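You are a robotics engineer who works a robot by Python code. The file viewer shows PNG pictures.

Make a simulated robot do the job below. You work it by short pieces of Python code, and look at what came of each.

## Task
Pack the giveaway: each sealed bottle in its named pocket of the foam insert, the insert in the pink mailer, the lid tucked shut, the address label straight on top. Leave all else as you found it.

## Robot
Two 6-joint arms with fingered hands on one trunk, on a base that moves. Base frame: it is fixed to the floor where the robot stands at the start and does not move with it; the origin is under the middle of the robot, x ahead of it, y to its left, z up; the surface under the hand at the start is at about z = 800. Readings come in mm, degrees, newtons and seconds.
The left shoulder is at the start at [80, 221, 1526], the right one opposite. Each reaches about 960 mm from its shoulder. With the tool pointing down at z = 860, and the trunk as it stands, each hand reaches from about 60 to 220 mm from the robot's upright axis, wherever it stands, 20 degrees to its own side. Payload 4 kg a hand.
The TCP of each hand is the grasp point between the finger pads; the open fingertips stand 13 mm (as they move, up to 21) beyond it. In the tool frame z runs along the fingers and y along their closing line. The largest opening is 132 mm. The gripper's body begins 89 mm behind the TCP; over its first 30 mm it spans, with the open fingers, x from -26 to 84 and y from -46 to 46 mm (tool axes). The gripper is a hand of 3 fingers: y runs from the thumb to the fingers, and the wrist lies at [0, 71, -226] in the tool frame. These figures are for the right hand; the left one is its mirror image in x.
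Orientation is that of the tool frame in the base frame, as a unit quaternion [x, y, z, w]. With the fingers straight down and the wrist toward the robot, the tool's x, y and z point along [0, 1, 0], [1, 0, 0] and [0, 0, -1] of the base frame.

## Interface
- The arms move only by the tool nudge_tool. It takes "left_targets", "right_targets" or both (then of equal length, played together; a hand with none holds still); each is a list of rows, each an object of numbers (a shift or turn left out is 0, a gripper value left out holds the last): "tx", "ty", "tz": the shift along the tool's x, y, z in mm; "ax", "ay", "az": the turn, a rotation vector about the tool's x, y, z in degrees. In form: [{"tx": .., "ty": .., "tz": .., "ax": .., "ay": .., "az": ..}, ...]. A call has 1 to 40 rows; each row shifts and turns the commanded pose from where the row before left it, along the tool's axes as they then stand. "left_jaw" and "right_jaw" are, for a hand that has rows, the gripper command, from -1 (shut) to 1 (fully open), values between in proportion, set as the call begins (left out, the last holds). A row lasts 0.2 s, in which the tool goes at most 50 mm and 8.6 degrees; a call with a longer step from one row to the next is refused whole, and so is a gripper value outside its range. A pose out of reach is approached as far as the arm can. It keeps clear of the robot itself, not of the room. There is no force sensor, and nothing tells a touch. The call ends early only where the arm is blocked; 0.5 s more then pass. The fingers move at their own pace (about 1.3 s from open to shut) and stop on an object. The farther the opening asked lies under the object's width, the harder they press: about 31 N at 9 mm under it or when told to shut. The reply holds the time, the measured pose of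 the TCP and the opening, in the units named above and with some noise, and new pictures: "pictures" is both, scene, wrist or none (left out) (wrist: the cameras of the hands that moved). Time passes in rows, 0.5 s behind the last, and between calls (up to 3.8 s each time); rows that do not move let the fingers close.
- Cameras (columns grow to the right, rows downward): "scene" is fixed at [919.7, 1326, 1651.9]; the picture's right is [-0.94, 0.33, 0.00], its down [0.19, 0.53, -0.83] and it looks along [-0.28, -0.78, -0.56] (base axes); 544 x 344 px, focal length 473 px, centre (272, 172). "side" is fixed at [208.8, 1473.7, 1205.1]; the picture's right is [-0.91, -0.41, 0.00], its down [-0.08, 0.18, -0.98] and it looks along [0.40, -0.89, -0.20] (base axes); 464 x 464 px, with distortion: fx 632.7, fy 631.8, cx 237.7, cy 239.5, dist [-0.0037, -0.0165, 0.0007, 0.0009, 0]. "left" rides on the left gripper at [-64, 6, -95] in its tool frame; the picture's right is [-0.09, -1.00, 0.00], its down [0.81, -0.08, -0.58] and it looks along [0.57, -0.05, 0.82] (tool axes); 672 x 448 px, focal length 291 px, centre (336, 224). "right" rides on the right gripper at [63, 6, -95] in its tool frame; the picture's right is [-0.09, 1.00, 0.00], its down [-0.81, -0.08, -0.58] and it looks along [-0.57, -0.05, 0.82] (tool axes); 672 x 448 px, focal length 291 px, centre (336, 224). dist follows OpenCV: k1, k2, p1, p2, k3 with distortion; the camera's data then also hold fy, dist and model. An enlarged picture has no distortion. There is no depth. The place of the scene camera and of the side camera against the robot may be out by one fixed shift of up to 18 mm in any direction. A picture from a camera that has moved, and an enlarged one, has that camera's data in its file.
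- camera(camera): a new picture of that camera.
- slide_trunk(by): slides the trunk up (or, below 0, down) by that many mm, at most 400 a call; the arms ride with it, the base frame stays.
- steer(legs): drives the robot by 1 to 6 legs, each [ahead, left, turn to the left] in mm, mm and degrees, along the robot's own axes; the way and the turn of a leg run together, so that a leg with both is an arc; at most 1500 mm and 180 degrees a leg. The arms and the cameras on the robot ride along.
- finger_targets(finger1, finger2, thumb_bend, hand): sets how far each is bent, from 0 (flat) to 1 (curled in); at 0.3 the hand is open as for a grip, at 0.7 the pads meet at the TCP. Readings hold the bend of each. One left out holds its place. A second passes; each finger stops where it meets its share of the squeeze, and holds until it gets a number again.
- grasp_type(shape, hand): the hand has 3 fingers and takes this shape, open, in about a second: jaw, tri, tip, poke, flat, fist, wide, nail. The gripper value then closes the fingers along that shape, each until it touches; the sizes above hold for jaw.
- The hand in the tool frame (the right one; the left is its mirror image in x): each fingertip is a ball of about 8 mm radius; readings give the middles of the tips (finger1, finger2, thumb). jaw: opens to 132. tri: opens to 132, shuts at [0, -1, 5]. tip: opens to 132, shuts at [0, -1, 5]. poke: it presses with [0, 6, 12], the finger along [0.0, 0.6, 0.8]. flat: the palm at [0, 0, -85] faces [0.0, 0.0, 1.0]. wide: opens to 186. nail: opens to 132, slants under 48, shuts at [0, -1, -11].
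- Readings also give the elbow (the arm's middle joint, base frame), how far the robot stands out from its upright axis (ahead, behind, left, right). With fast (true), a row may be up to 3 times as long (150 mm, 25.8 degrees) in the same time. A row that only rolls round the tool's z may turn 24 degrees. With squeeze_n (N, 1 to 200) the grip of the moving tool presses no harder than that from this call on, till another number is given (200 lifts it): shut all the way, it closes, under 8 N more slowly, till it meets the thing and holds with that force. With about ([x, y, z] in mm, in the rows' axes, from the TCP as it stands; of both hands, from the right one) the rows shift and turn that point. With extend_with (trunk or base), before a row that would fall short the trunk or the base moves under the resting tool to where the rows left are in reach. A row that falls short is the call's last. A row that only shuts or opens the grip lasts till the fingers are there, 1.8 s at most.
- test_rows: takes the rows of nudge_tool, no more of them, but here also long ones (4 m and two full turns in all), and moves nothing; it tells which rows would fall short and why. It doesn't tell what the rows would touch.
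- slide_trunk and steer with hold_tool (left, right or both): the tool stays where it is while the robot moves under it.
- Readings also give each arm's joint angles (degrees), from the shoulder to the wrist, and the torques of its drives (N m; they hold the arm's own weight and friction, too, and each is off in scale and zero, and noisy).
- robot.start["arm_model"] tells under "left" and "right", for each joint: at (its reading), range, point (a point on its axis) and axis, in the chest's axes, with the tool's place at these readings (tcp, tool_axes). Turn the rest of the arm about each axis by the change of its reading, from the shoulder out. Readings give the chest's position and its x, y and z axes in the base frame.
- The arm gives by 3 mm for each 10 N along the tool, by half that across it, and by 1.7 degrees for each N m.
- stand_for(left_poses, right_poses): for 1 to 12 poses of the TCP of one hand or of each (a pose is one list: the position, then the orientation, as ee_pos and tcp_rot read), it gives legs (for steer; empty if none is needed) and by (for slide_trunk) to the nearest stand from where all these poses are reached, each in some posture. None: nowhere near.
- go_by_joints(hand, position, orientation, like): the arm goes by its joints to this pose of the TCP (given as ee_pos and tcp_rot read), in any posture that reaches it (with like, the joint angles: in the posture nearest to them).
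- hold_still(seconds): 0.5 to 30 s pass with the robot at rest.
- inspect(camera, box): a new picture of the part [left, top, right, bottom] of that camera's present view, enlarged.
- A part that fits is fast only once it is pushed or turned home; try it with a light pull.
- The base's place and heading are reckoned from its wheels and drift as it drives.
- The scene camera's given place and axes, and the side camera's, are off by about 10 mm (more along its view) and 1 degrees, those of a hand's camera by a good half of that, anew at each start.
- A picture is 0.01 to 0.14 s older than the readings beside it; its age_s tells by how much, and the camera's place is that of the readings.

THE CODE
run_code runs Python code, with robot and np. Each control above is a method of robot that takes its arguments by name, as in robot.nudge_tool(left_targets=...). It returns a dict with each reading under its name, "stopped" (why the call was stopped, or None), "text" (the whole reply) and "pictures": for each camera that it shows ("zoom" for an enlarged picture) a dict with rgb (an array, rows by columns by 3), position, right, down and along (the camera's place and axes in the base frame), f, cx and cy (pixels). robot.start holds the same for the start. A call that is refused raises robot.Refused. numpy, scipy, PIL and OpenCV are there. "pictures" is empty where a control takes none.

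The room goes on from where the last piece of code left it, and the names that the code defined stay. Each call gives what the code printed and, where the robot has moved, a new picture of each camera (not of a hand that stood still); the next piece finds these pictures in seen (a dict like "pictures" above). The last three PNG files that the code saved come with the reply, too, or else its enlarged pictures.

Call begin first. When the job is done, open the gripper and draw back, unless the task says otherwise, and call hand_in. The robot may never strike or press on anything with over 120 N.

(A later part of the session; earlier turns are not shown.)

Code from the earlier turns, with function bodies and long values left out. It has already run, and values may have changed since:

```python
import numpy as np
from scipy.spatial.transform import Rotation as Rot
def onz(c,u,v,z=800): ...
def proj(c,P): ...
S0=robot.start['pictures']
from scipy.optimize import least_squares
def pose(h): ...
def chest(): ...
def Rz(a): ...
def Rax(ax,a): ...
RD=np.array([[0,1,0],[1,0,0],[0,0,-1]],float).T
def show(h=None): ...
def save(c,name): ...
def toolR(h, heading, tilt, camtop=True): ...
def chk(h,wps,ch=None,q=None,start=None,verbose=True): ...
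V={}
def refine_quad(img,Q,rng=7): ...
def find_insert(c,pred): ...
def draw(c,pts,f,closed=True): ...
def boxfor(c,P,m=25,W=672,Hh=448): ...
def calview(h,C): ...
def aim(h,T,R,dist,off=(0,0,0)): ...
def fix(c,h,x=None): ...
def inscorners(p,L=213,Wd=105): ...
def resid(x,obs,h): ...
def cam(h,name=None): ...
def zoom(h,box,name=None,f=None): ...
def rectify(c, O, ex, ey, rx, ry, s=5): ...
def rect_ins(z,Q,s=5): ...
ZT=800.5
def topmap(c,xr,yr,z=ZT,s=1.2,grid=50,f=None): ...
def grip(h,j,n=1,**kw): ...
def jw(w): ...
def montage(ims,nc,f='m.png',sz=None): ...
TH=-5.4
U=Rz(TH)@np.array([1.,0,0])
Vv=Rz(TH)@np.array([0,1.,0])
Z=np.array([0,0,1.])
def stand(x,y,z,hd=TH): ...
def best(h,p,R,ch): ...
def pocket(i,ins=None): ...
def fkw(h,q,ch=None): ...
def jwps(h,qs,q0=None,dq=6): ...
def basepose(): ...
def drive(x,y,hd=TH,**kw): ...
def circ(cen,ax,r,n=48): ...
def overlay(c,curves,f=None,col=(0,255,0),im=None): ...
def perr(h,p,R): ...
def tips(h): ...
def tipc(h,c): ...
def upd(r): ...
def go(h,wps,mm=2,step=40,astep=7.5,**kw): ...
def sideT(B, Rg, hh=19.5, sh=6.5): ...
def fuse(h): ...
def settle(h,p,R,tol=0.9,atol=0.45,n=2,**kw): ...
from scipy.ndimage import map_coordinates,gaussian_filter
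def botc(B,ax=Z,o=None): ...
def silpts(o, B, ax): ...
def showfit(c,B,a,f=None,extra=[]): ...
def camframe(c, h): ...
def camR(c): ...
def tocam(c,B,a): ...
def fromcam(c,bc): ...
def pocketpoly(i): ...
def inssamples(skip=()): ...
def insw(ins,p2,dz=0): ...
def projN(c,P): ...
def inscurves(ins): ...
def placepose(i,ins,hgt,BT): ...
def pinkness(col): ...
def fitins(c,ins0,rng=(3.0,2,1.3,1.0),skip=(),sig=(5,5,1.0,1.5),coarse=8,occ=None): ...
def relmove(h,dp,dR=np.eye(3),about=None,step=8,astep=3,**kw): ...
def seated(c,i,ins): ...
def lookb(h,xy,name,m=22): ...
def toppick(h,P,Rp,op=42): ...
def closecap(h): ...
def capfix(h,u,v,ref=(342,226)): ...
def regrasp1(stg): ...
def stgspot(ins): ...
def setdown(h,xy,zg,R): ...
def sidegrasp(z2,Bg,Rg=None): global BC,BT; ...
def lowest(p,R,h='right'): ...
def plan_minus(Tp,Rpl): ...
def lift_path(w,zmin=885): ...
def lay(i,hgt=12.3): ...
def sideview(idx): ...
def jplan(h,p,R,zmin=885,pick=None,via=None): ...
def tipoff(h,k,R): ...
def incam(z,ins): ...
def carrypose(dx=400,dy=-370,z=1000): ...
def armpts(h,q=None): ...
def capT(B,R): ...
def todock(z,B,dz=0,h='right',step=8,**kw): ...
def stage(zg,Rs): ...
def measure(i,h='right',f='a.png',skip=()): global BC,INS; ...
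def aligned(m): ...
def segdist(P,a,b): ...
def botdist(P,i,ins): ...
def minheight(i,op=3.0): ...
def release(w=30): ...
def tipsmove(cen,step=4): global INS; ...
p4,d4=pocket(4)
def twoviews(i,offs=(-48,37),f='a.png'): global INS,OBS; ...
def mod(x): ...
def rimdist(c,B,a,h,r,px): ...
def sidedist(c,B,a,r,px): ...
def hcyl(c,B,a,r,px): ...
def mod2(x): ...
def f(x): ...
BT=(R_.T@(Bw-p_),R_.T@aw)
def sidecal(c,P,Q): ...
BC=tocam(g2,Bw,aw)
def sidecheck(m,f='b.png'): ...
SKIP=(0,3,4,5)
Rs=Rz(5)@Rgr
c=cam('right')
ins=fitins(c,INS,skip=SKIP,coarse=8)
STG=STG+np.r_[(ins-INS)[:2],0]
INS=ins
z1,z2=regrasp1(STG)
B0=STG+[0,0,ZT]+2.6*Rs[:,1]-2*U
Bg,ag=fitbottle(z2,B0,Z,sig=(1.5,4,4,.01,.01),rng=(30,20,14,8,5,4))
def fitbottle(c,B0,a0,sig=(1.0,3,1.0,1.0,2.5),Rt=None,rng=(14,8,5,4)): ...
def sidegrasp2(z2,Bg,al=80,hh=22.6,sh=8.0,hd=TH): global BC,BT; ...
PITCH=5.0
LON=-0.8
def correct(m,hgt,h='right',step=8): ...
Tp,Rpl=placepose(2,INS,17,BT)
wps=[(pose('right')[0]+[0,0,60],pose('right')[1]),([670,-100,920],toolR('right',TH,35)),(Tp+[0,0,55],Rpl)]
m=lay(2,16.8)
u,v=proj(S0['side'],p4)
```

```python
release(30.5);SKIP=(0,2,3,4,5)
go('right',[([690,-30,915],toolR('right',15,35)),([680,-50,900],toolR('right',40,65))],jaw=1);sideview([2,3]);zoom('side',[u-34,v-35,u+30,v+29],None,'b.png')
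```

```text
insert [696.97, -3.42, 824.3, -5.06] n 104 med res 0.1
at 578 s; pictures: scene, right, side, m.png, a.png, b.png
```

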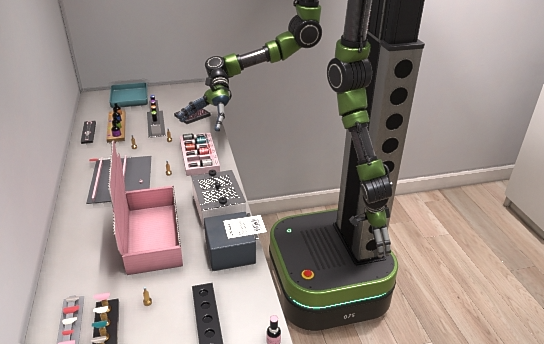

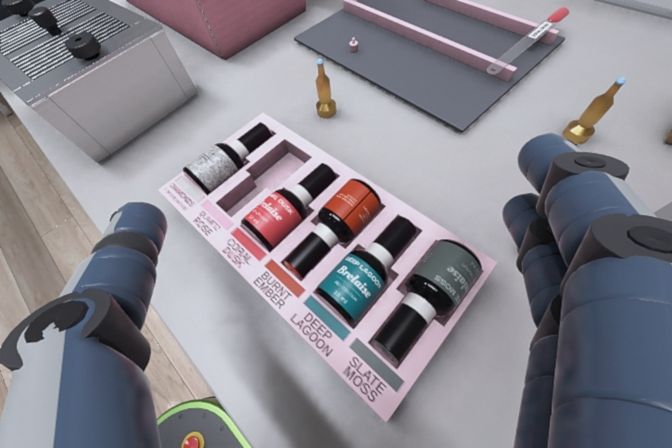

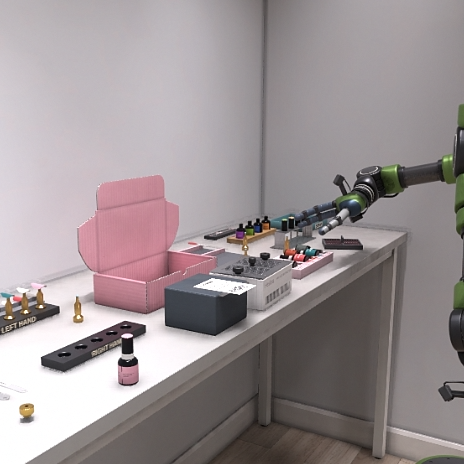

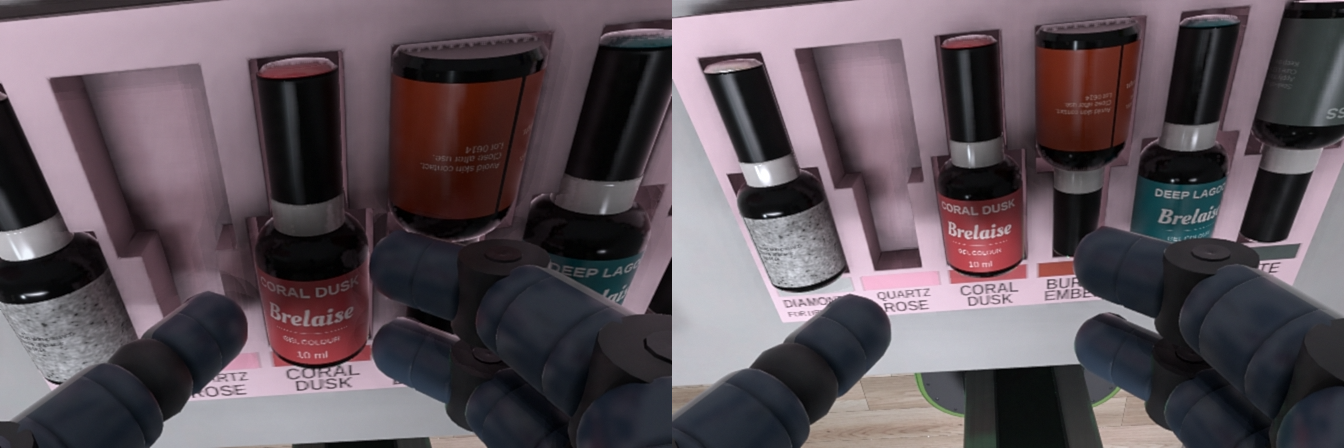

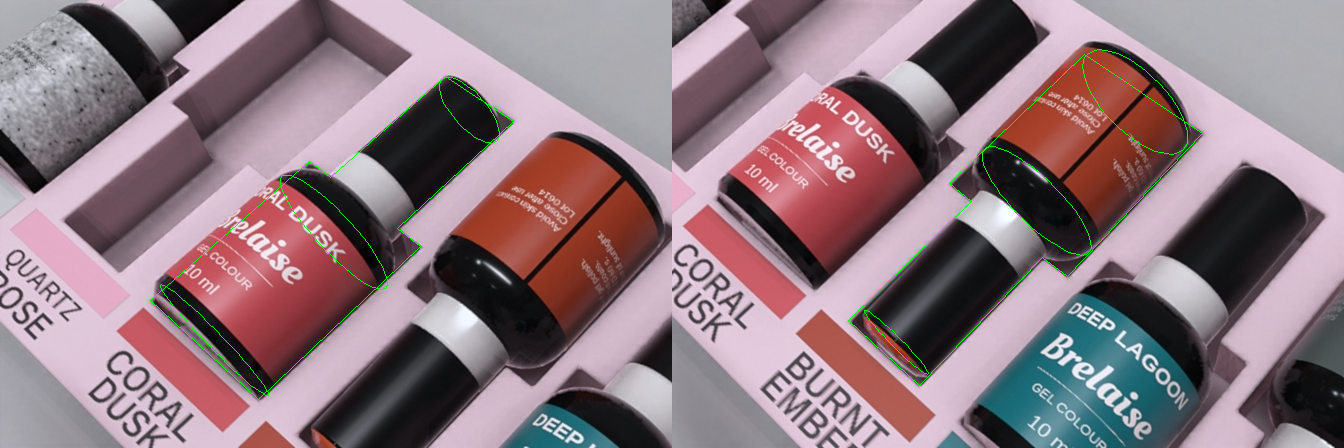

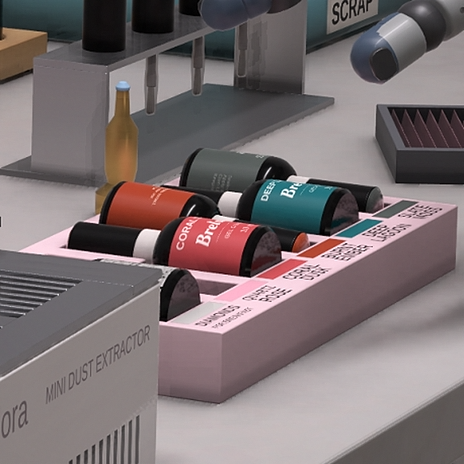

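```python
go('right',[([660,-130,960],toolR('right',TH,40)),(carrypose(450,-200,1010),toolR('right',TH-10,35))],jaw=jw(40))
drive(240,930);show('right')
Eq=np.array([710,735.,ZT])
z1=lookb('right',Eq,'q1',45);c1=cam('right')
Rp=toolR('right',TH-25,0)
go('right',[(capT(Eq,Rp)+[0,0,65],Rp)],step=25);z2=lookb('right',Eq,'q2',35);show('right')
montage([z1,z2],2);save(c1,'a.png')
```

```text
base [224.9, 915.6, -4.7]
right [ 654.   680.2 1009.7] z [0.552, -0.147, -0.821] y [-0.261, -0.965, -0.003] w 40.7 q [6.1, -22.2, 0.0, 129.7, 39.3, -74.0, 81.8]
right [711.  736.3 929.9] z [0.002, 0.001, -1.0] y [-0.506, -0.863, -0.002] w 40.7 q [-2.7, 1.4, 0.0, 101.5, 34.8, -82.6, 119.9]
at 589 s; pictures: scene, right, left, side, m.png, a.png
```

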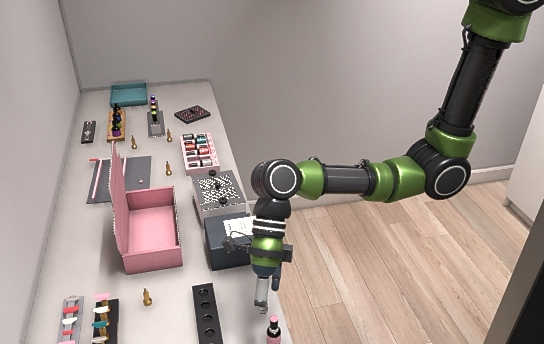

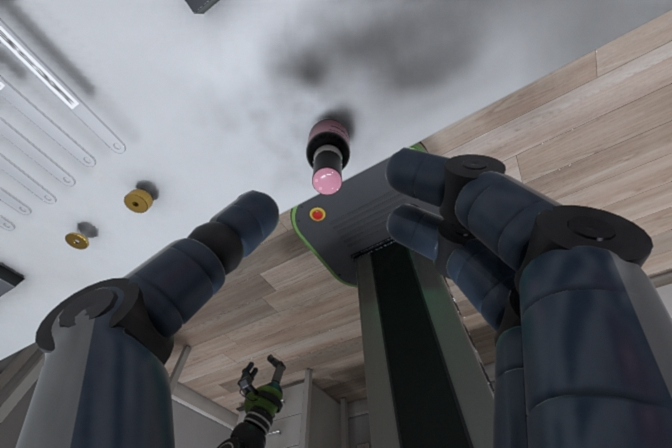

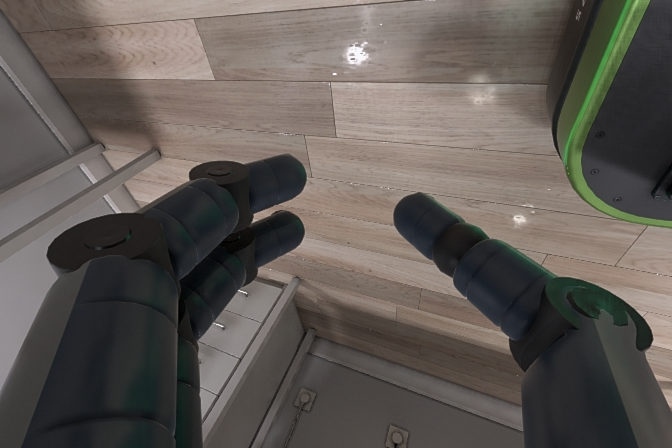

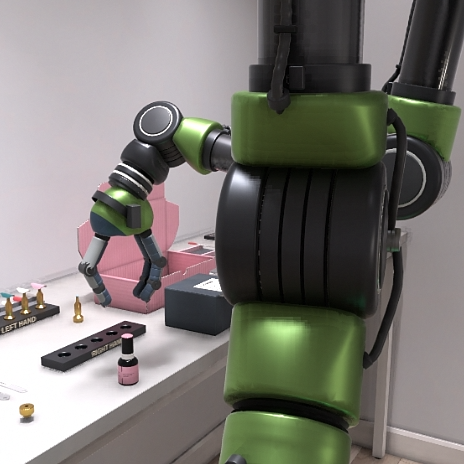

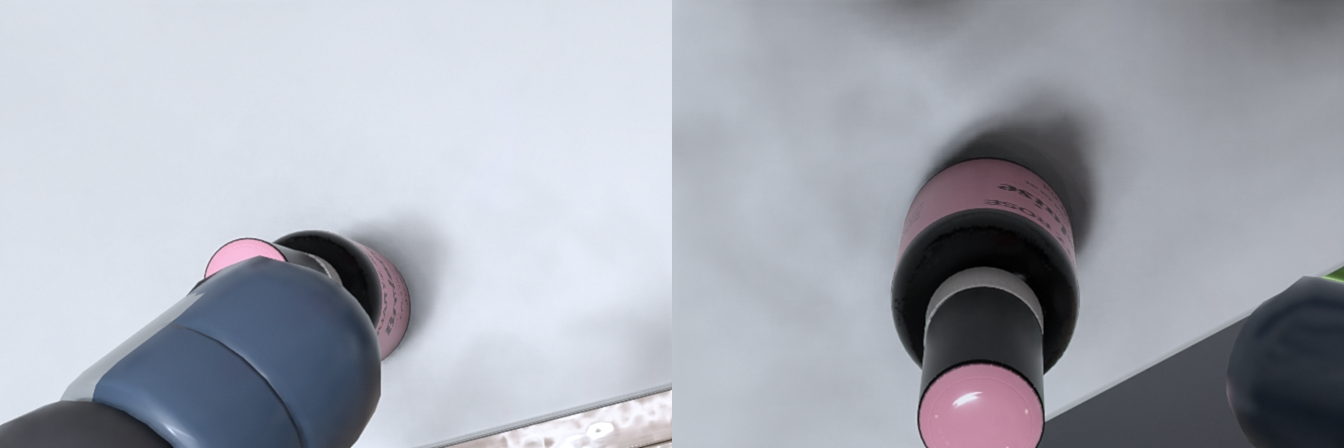

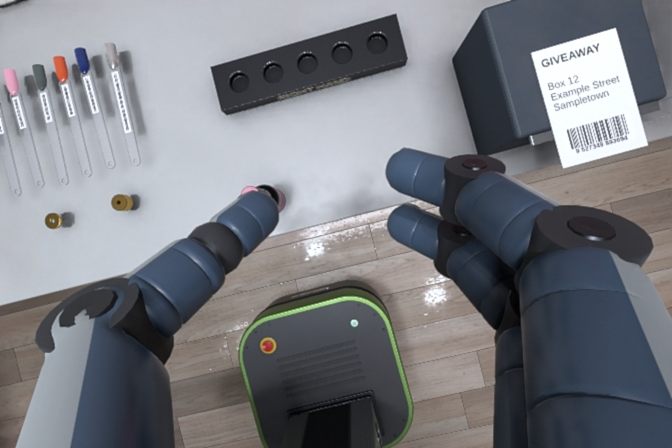

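```python
V['lab0']=c1
Bn=np.r_[onz(z2,309,419,870)[:2],ZT];print(Bn)
z,Bn=todock(z2,Bn,15);im1=showfit(z,Bn,Z);z,Bn=todock(z,Bn,0,step=5);montage([im1,showfit(z,Bn,Z,None,tipc('right',z))],2,'a.png')
```

```text
[699.  748.  800.5]
shift [-11.   14.2 -50.8]
fit [ 0.2  0.3 -0.4  0.  -0. ]
rest [ -1.1   0.6 -13.9]
shift [ -1.1   0.6 -13.9]
fit [ 0.2 -0.8 -0.9  0.   0. ]
rest [ 1.1 -0.5  0.7]
at 593 s; pictures: scene, right, side, a.png
```

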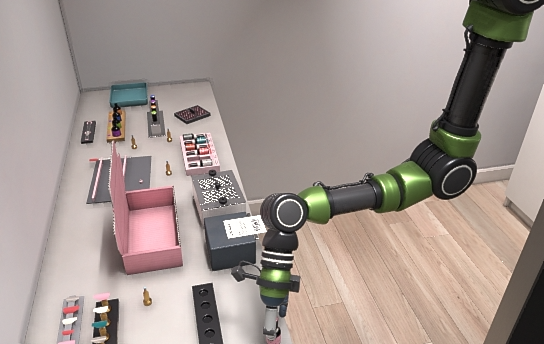

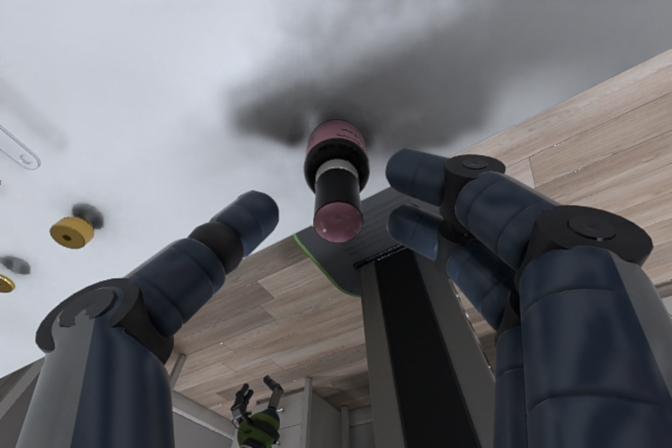

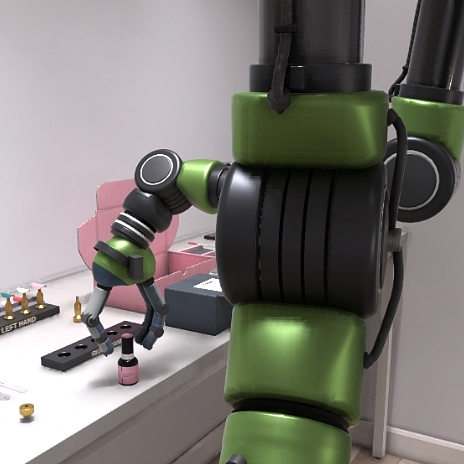

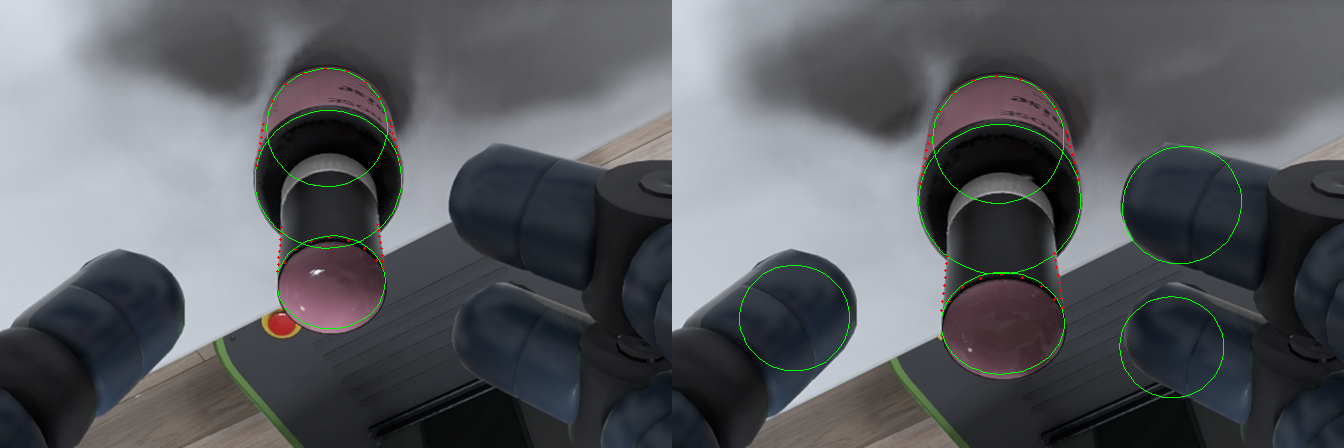

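```python
relmove('right',np.array([0.8,-0.4,0]),step=2)
zg=closecap('right');Rgr=pose('right')[1];print(zg)
relmove('right',np.array([5,0,50.]),step=15)
Rc=Rz(-10)@Rgr
go('right',[(carrypose(525,-150,985),Rc)],step=25,astep=5);show('right')
drive(170,25);show('right')
Rs=Rz(5)@Rgr
upd(robot.hold_still(seconds=0.5));c=cam('right');ins=fitins(c,INS,skip=SKIP,coarse=22,sig=(15,15,1,2));print(ins-INS);STG=stgspot(ins);INS=ins
ins=stage(zg,Rs);print(ins-INS)
```

```text
8.9 [[12.0, 12.2, 5.2], [-11.8, 9.4, 5.6], [0.3, -14.0, 3.8]]
862.6680804323757
right [733.8 722.5 985.8] z [-0.003, -0.003, -1.0] y [-0.649, -0.76, 0.004] w 8.7 q [-2.0, 5.3, 0.0, 106.3, 30.5, -85.4, 132.3]
base [165.3, 26.1, -5.2]
right [ 674.7 -171.   986.2] z [-0.002, -0.006, -1.0] y [-0.656, -0.755, 0.006] w 8.7 q [-2.0, 5.3, 0.0, 106.4, 30.4, -85.5, 132.4]
insert [696.15, -6.74, 824.27, -5.01] n 79 med res 0.1
[-1.4 -3.   0.1 -0.1]
insert [695.85, -7.51, 823.81, -4.92] n 100 med res 0.09
[-0.3 -0.8 -0.5  0.1]
at 607 s; pictures: scene, right, left, side, a.png
```

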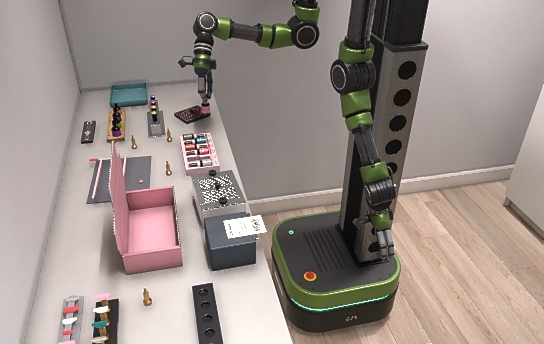

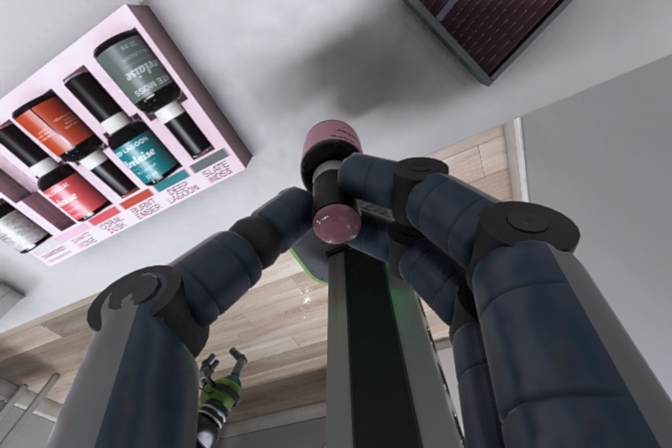

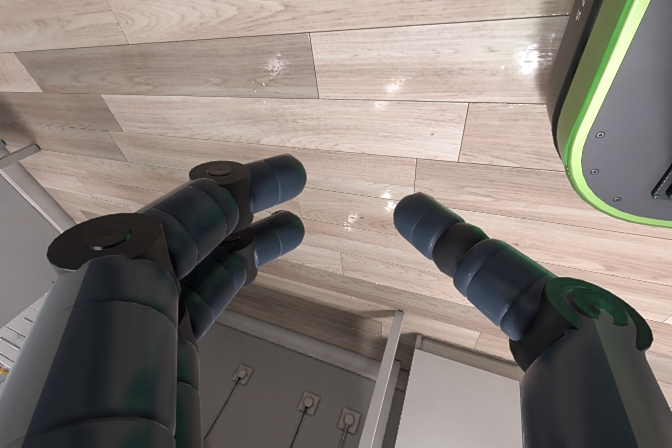

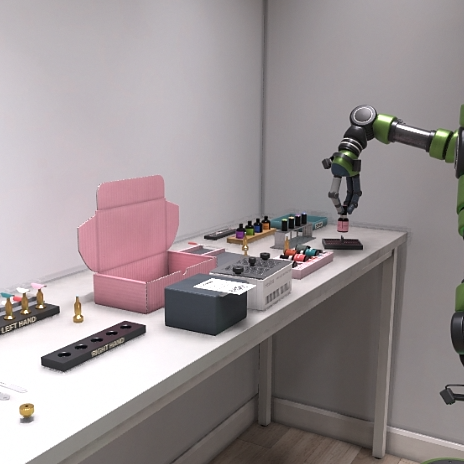

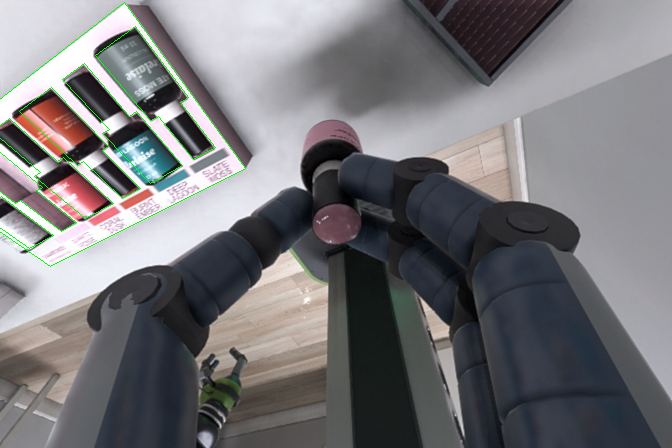

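```python
INS=ins;STG=stgspot(INS)
setdown('right',STG,zg,Rs)
z1,z2=regrasp1(STG)
B0=STG+[0,0,ZT]+1.5*Rs[:,1]
Bg,ag=fitbottle(z2,B0,Z,sig=(1,4,4,.01,.01),rng=(30,20,14,8,5,4));print(Bg)
montage([showfit(z1,Bg,ag),showfit(z2,Bg,ag)],2)
```

```text
settled 1.1 0.28
right [ 627.9 -178.4  863.1] z [0.005, -0.003, -1.0] y [-0.427, -0.904, 0.001] w 8.7 q [1.0, -1.2, 0.0, 93.2, 38.1, -79.1, 105.7]
fit [ 0.4 -0.3  0.1  0.  -0. ]
[ 627.3 -181.   800.9]
at 619 s; pictures: scene, right, side, m.png
```

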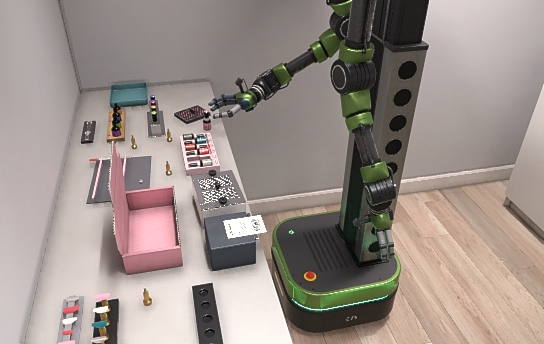

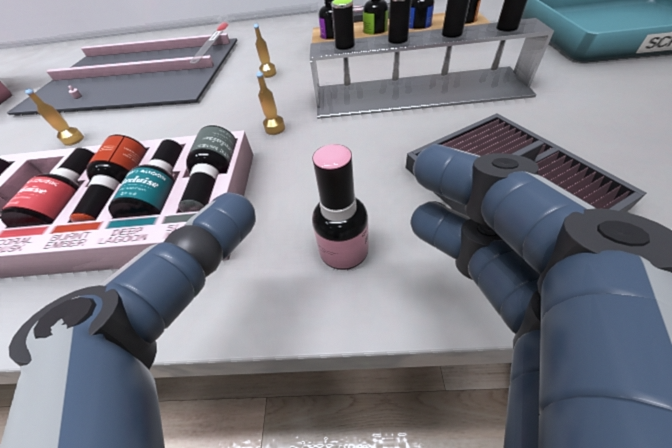

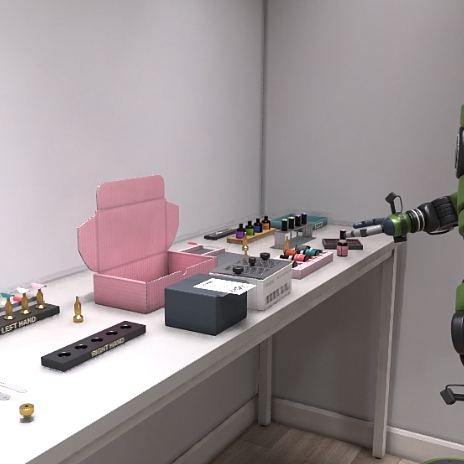

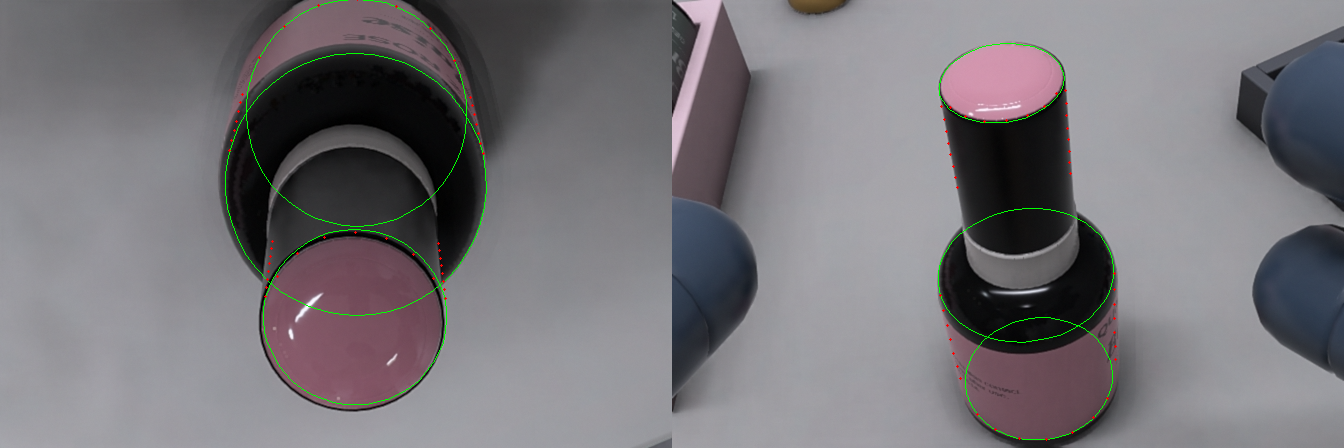

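```python
sidegrasp2(z2,Bg,al=79,hh=20.6,sh=7.3);print(minheight(1,2.5))
Tp,Rpl=placepose(1,INS,17,BT)
print(best('right',Tp+[0,0,15],Rax(Vv,5)@Rpl,chest()),best('right',Tp+[0,0,15],Rax(Vv,-5)@Rpl,chest()))
go('right',lift_path(plan_minus(Tp-[0,0,10],Rpl)),step=30,astep=8);show('right')
m=measure(1,skip=SKIP)
```

```text
fit [ 0.2 -0.  -0.1  0.  -0. ]
fit [0.8 1.5 1.3 0.  0. ]
shift [ -0.3   0.2 -13.4]
fit [-0.6 -1.8 -1.5 -0.   0. ]
rest [-0.6 -0.5  1.2] 808.4269209150863
fit [1.4 0.5 0.3 0.  0. ]
rest [ 0.2 -0.1 -0.1] 811.1269209150862
26.8 [[12.8, 19.7, 4.9], [-12.4, 20.0, 5.5], [0.8, -21.2, 3.6]]
fit [ 0.   1.  -0.1  0.1 -1.1]
[-20.4   0.4  11.3] [0.982, 0.019, -0.189]
19.0
[] []
Traceback (most recent call last):
  File "code119", line 5, in <module>
    go('right',lift_path(plan_minus(Tp-[0,0,10],Rpl)),step=30,astep=8);show('right')
                         ~~~~~~~~~~^^^^^^^^^^^^^^^^^
  File "code54", line 9, in plan_minus
    qe=[q for q in ik('right',Tp+[0,0,60],Rpl) if q[5]<0][0]
       ~~~~~~~~~~~~~~~~~~~~~~~~~~~~~~~~~~~~~~~~~~~~~~~~~~^^^
IndexError: list index out of range
at 627 s; pictures: scene, right, side, m.png
```

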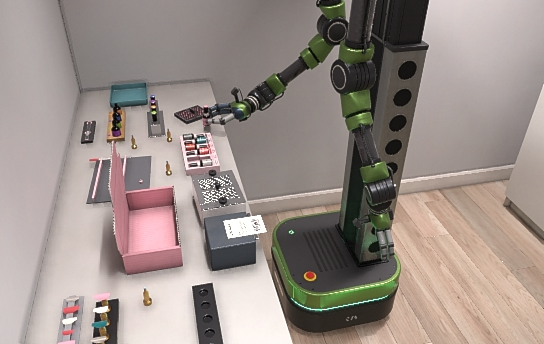

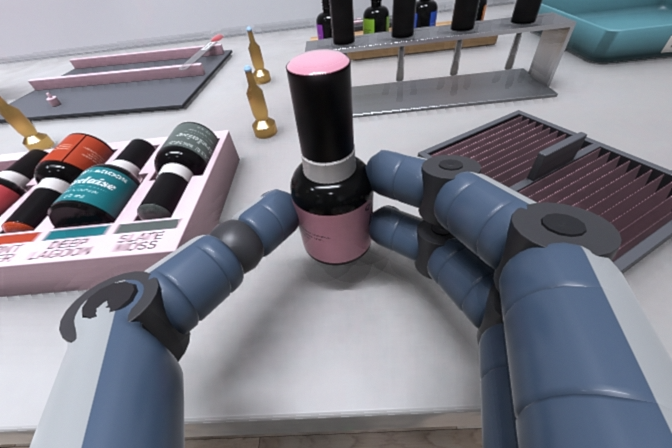

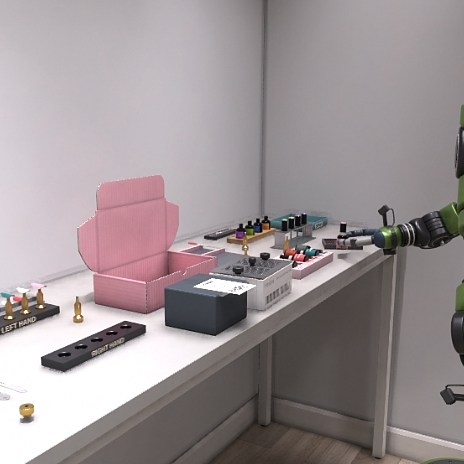

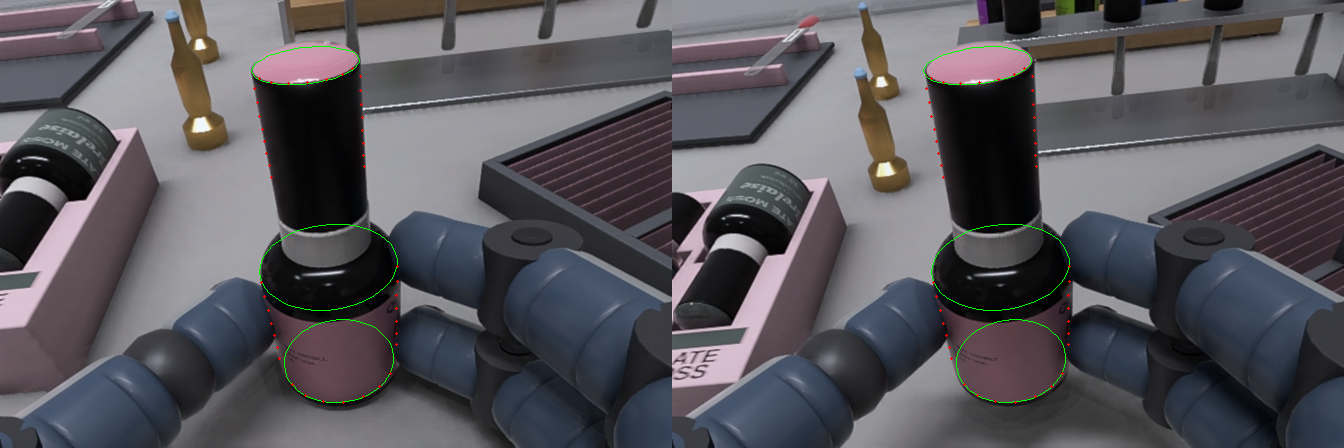

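```python
l1=np.cross(Z,pocket(1)[1]);Rp5=Rax(l1,-5)@Rpl;print(Rp5[:,2])
for x,y,z in [(200,100,1490),(200,160,1490),(200,200,1490),(200,200,1530),(230,200,1540),(170,200,1490)]:
    ch=stand(x,y,z);print(x,y,z,best('right',Tp,Rp5,ch)[:1],best('right',Tp+[0,0,50],Rpl,ch)[:1])
```

```text
[ 0.1 -0.  -1. ]
200 100 1490 [(15, [-34, 21, 0, 62, 144, 100, 123])] [(9, [-35, 17, 0, 76, 140, 106, 121])]
200 160 1490 [(17, [-28, 16, 0, 69, 142, 98, 117])] [(12, [-29, 12, 0, 82, 139, 103, 115])]
200 200 1490 [(19, [-23, 14, 0, 72, 141, 96, 113])] [(15, [-24, 10, 0, 85, 139, 100, 111])]
200 200 1530 [(25, [-23, 15, 0, 63, -39, -90, -62])] [(20, [-24, 10, 0, 78, 139, 95, 115])]
230 200 1540 [(24, [-24, 11, 0, 67, -39, -91, -61])] [(20, [-25, 6, 0, 82, -41, -95, -63])]
170 200 1490 [(21, [-22, 19, 0, 65, 141, 94, 113])] [(17, [-23, 14, 0, 79, 139, 98, 111])]
at 627 s; pictures: none, as the robot has not moved
```

```python
relmove('right',np.array([25,0,65.]),step=20)
drive(195,180);upd(robot.hold_still(seconds=0.5));show('right')
c=cam('right');ins=fitins(c,INS,skip=SKIP,coarse=12,sig=(10,10,1,2));print(ins-INS);INS=ins
Tp,Rpl=placepose(1,INS,17,BT)
w=jplan('right',Tp+[0,0,50],Rpl,zmin=885,pick=lambda q:q[5]<0)
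print([np.round(p).tolist() for p,R in w[::3]])
```

```text
base [191.3, 179.9, -5.4]
right [673.7 -23.2 909.8] z [0.978, -0.095, -0.186] y [-0.096, -0.995, 0.003] w 26.7 q [2.8, -21.1, 0.0, 86.7, 103.9, -44.2, -19.9]
insert [693.18, -6.93, 823.75, -4.98] n 45 med res 0.1
[-2.7  0.6 -0.1 -0.1]
plan 26 [ -26.1   12.4    0.    81.6  -41.1 -101.   -67.1] 0.3 12.5 x range 669.0 717.0 y -5.0 152.0
[[677.0, -5.0, 918.0], [689.0, 55.0, 937.0], [688.0, 106.0, 950.0], [679.0, 140.0, 952.0], [671.0, 152.0, 941.0], [669.0, 144.0, 924.0], [676.0, 119.0, 918.0], [691.0, 86.0, 914.0], [710.0, 53.0, 906.0]]
at 631 s; pictures: scene, right, left, side
```

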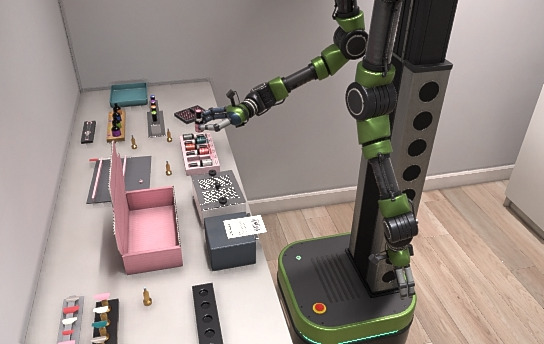

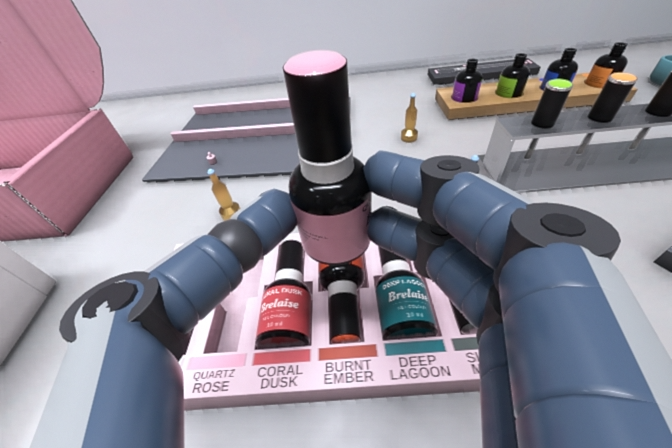

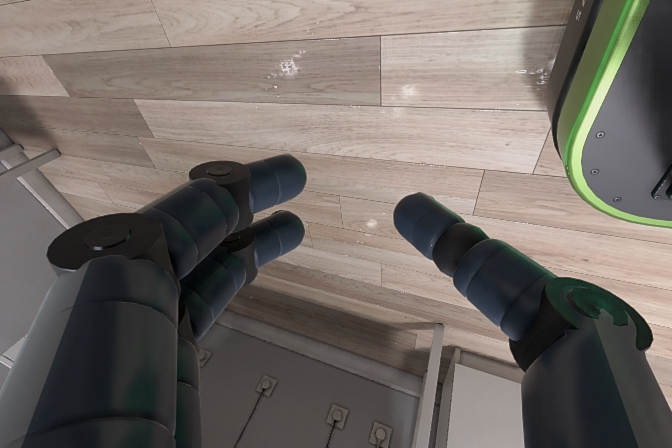

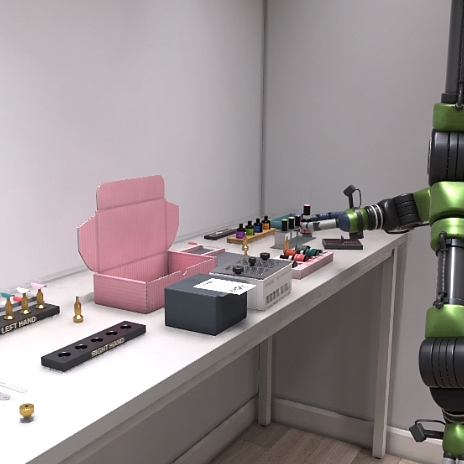

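```python
w2=[(np.array([p[0]+(15 if p[1]>60 else 0),min(p[1],70),p[2]]),R) for p,R in w];print(chk('right',w2,verbose=False))
go('right',w2,step=30,astep=8);show('right')
m=lay(1,17.6);sidecheck(m)
```

```text
(array([ -26.1,   12.4,    0. ,   81.6,  -41.1, -101. ,  -67.1]), np.float64(0.29632756080222705), np.float64(13.001821598145739))
right [715.4  41.8 895.9] z [0.191, -0.012, -0.982] y [0.068, 0.998, 0.001] w 26.3 q [-26.0, 11.2, 0.0, 83.1, -41.1, -100.8, -67.2]
insert [693.58, -7.08, 823.39, -5.04] n 53 med res 0.17
insert [694.42, -6.6, 822.34, -4.9] n 52 med res 0.09
fit [-0.   0.3  0.  -0.  -0.1]
>> long,lat,height [ 1.2  2.9 65.2] yaw -0.2 pitch -0.04
insert [694.96, -7.64, 822.49, -4.83] n 35 med res 0.12
insert [695.05, -7.65, 822.51, -4.84] n 36 med res 0.08
fit [-0.   0.2 -0.  -0.  -0.3]
>> long,lat,height [-1.7  0.1 30.5] yaw -0.02 pitch 5.2
insert [695.55, -7.11, 823.95, -4.89] n 30 med res 0.1
insert [695.69, -6.95, 823.85, -4.84] n 30 med res 0.08
fit [-0.   0.2 -0.  -0.  -0.3]
>> long,lat,height [-1.2 -1.3 21.8] yaw -0.13 pitch 5.11
insert [694.29, -6.36, 823.55, -4.96] n 32 med res 0.09
insert [694.45, -6.14, 823.34, -4.81] n 31 med res 0.09
fit [-0.   0.2 -0.  -0.  -0.3]
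>> long,lat,height [-0.8 -0.6 18.2] yaw -0.11 pitch 4.64
[[707.6  65.  841. ]
 [731.7  63.1 843.9]
 [716.9  23.5 843.6]] True
at 644 s; pictures: scene, right, side, a.png, b.png
```

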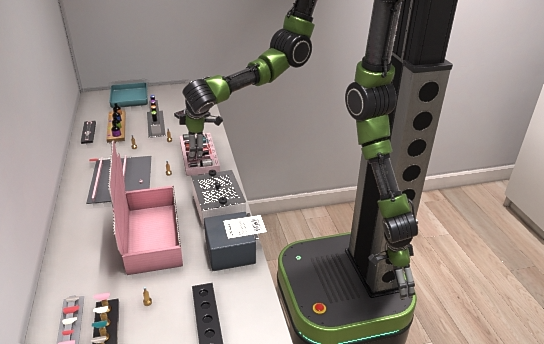

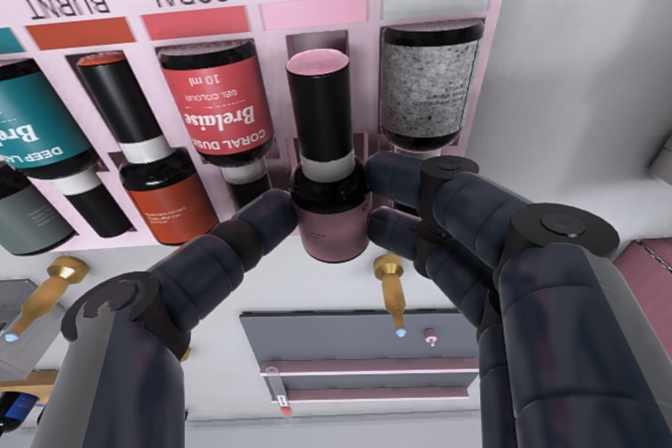

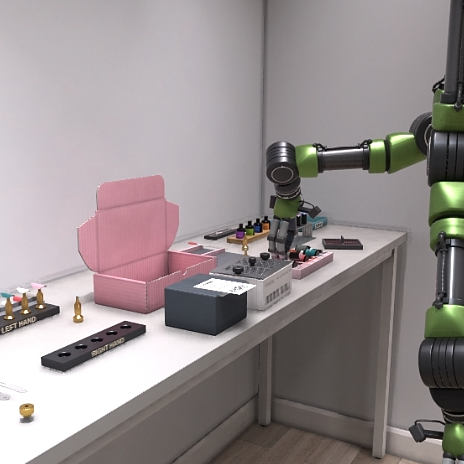

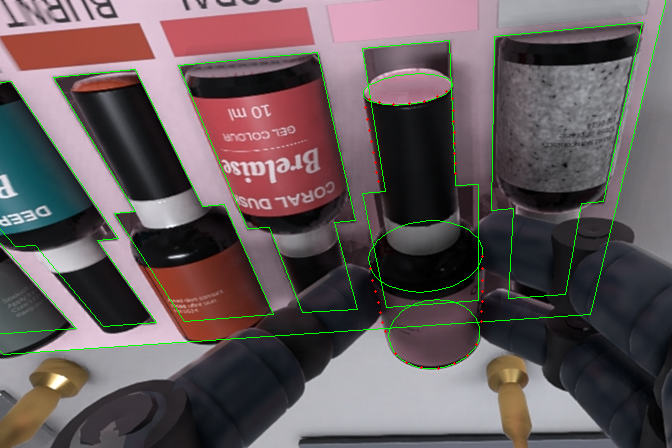

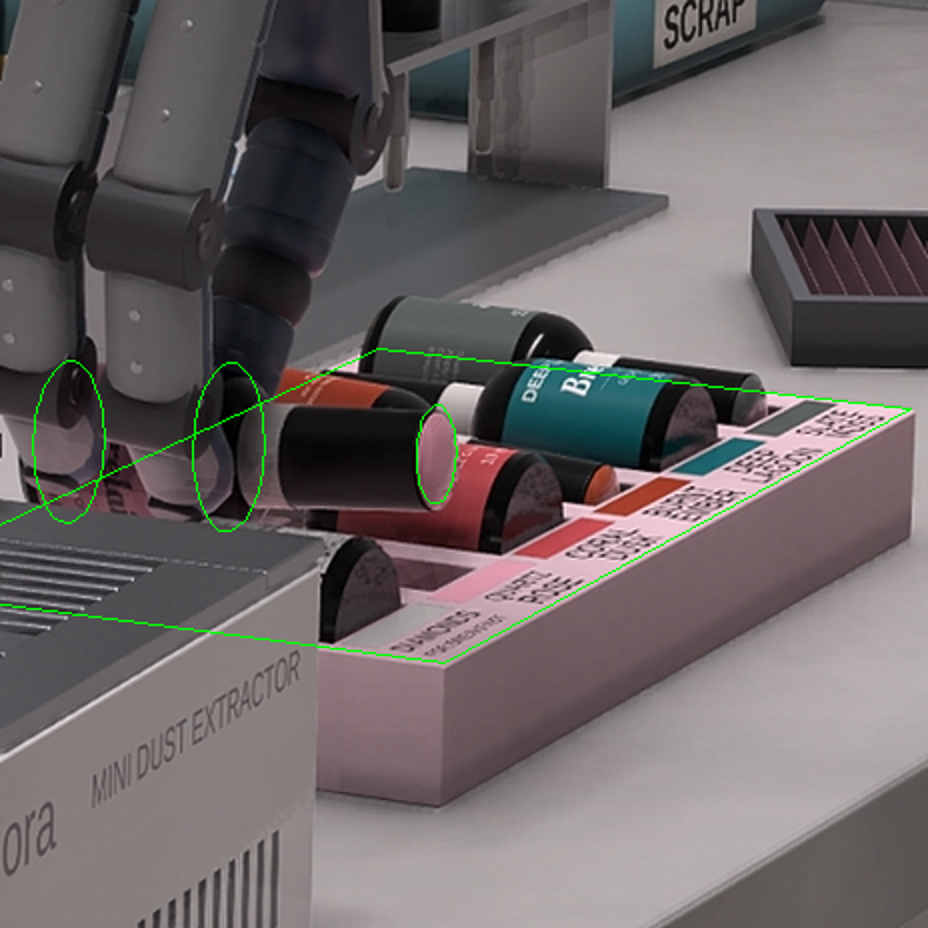

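```python
correct(m,17.0,step=1.5);m=measure(1,skip=SKIP,f=None)
assert abs((m[0]-m[2])@m[3]-LON)<0.9 and abs((m[0]-m[2])@np.cross(Z,m[3]))<1.1
release(31.5);SKIP=(0,1,2,3,4,5)
relmove('right',np.array([0,0,20.]),step=15)
w=jplan('right',[680,0,905],toolR('right',25,60),pick=lambda q:q[5]<0);w=[(np.array([p[0],min(p[1],70),p[2]]),R) for p,R in w]
go('right',w,jaw=1,astep=8);sideview([1,0]);zoom('side',[u-44,v-35,u+30,v+39],None,'b.png')
```

```text
insert [695.57, -7.22, 825.38, -4.91] n 30 med res 0.1
insert [695.86, -7.09, 825.15, -4.87] n 27 med res 0.07
fit [-0.   0.2 -0.  -0.  -0.3]
>> long,lat,height [-0.9  0.6 17.4] yaw -0.01 pitch 5.2
plan 20 [ 13.9 -10.4   0.   90.4  67.9 -84.7  11.8] 0.3 7.3 x range 680.0 711.0 y 0.0 54.0
insert [695.74, -1.07, 822.24, -5.08] n 76 med res 0.09
at 657 s; pictures: scene, right, side, m.png, a.png, b.png
```

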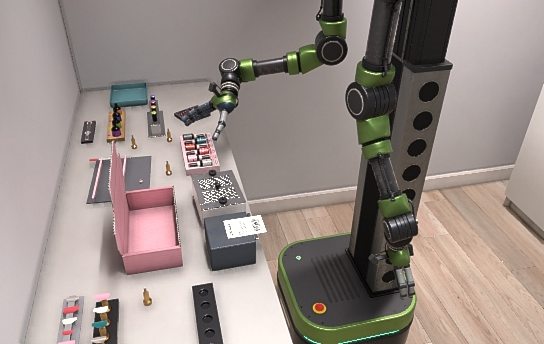

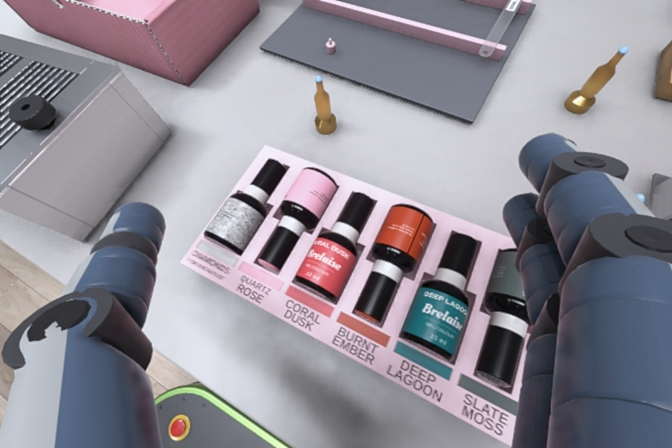

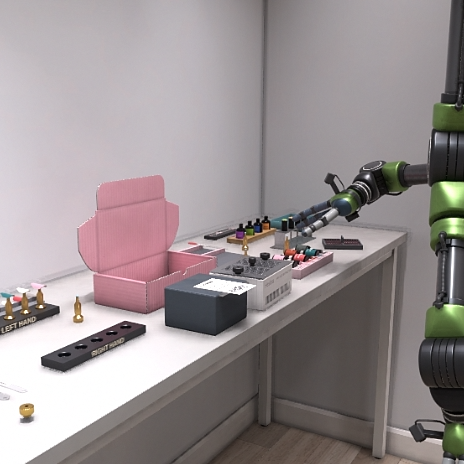

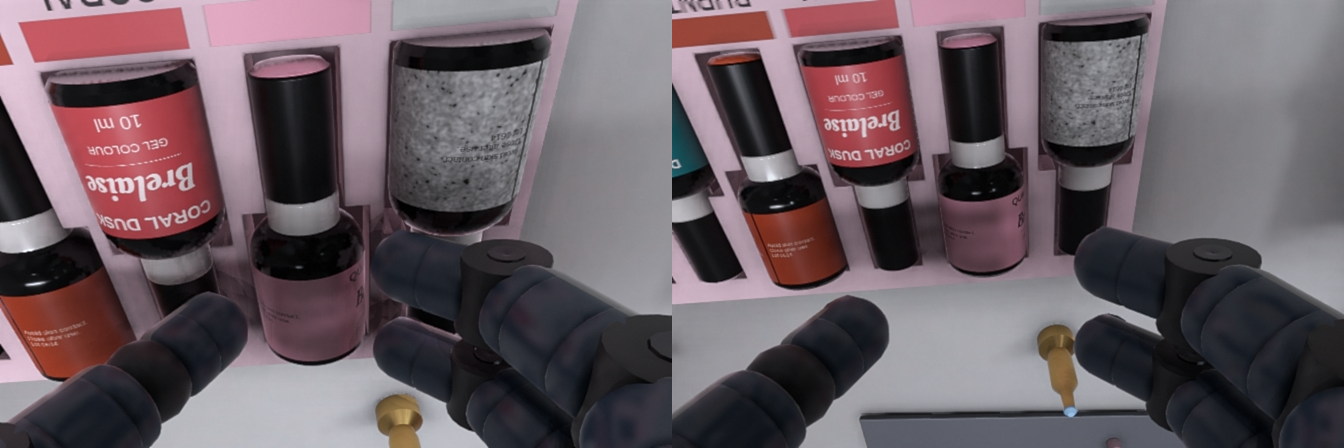

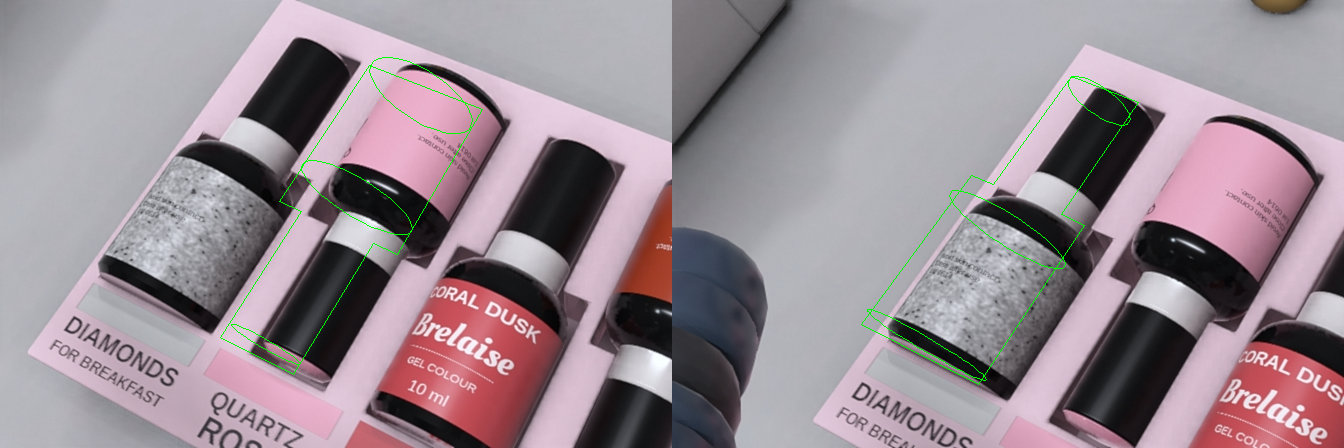

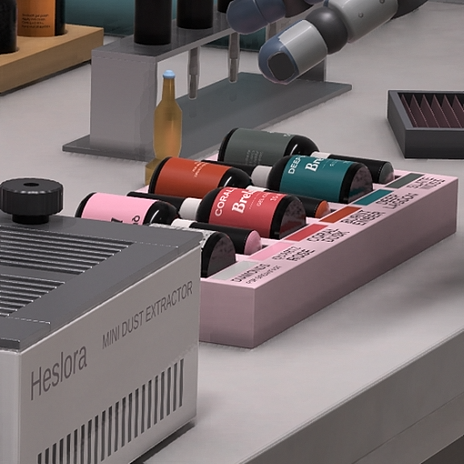

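```python
SKIP=();c=cam('right');INS=fitins(c,np.r_[694.5,-6.8,823.5,-4.9],coarse=4)
def RU(t,hd=None):
    # closing line across the table (fingers away from the robot, thumb near); t>0 leans the hand toward the robot
    hd=TH if hd is None else hd
    return Rz(hd)@Rax([0,1,0],-t)@RD
for x,y,z in [(191,180,1490),(191,180,1570),(230,200,1570),(260,220,1570)]:
    ch=stand(x,y,z);print(x,y,z,best('right',[700,-7,818],RU(4),ch)[:1],best('right',[700,-7,920],RU(4),ch)[:1],best('right',[680,0,980],RU(20),ch)[:1])
w=jplan('right',[680,0,980],RU(25),zmin=890,pick=lambda q:q[5]<0);print([np.round(p).tolist() for p,R in w[::3]])
```

```text
insert [695.03, -8.2, 822.37, -5.07] n 190 med res 0.1
191 180 1490 [(2, [-9, 23, 0, 55, 6, -113, 10])] [] []
191 180 1570 [] [] []
230 200 1570 [(17, [-7, 23, 0, 40, 4, -98, 6])] [] []
260 220 1570 [(13, [-5, 15, 0, 51, 3, -102, 4])] [] []
Traceback (most recent call last):
  File "code124", line 9, in <module>
    w=jplan('right',[680,0,980],RU(25),zmin=890,pick=lambda q:q[5]<0);print([np.round(p).tolist() for p,R in w[::3]])
  File "code58", line 4, in jplan
    s=[q for q in s if margin(h,q)>3 and (pick is None or pick(q))];qe=min(s,key=lambda q:np.abs(q-q0).sum())
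                                                                       ~~~^^^^^^^^^^^^^^^^^^^^^^^^^^^^^^^^^^^
ValueError: min() iterable argument is empty
at 657 s; pictures: none, as the robot has not moved
```

```python
Rv=toolR('right',-68,0)
w=jplan('right',[660,-60,960],Rv,zmin=890,pick=lambda q:q[5]<0);go('right',w,astep=8);show('right')
ims=[];fuse('right');uu,vv=proj(S0['side'],pose('right')[0]+[0,0,50]);vv-=7
FS={}
for b in (0.45,0.37,0.3,0.22,0.15,0.08):
    r=upd(robot.finger_targets(finger1=b,finger2=b,thumb_bend=b,hand='right'));r=upd(robot.hold_still(seconds=0.5));print(b,r['right_bend'],r['right_fingertips'],r['right_grip_width'])
    z=zoom('side',[uu-55,vv-55,uu+55,vv+55]);FS[b]=(z,pose('right'),r['right_fingertips']);ims.append(z)
montage(ims,3)
```

```text
plan 24 [  1.1  -4.1   0.  112.3  18.6 -72.8 151.7] 0.2 20.3 x range 653.0 681.0 y -72.0 -6.0
right [660.  -62.1 959.9] z [0.003, 0.008, -1.0] y [-0.929, -0.371, -0.006] w 131.9 q [1.8, -4.7, 0.0, 113.0, 19.4, -72.7, 151.4]
0.45 [0.39, 0.38, 0.4] [[12.4, 58.6, 7.1], [-12.4, 60.3, 6.0], [0.0, -55.6, 4.7]] 101.1
0.37 [0.37, 0.37, 0.37] [[11.8, 61.6, 4.9], [-12.0, 62.4, 5.4], [0.0, -63.8, 4.4]] 111.4
0.3 [0.32, 0.31, 0.3] [[11.9, 71.3, 6.5], [-11.8, 72.7, 4.4], [-0.1, -74.4, 4.3]] 132.1
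0.22 [0.21, 0.22, 0.27] [[12.1, 83.1, 1.4], [-11.8, 83.1, 2.3], [-0.2, -82.5, 0.5]] 152.2
0.15 [0.15, 0.16, 0.12] [[11.9, 89.0, -3.0], [-12.6, 88.9, -2.9], [0.3, -91.4, -4.1]] 165.9
0.08 [0.07, 0.04, 0.04] [[12.1, 96.9, -7.0], [-12.2, 99.2, -8.9], [0.1, -97.5, -9.1]] 179.1
at 673 s; pictures: scene, right, side, m.png
```

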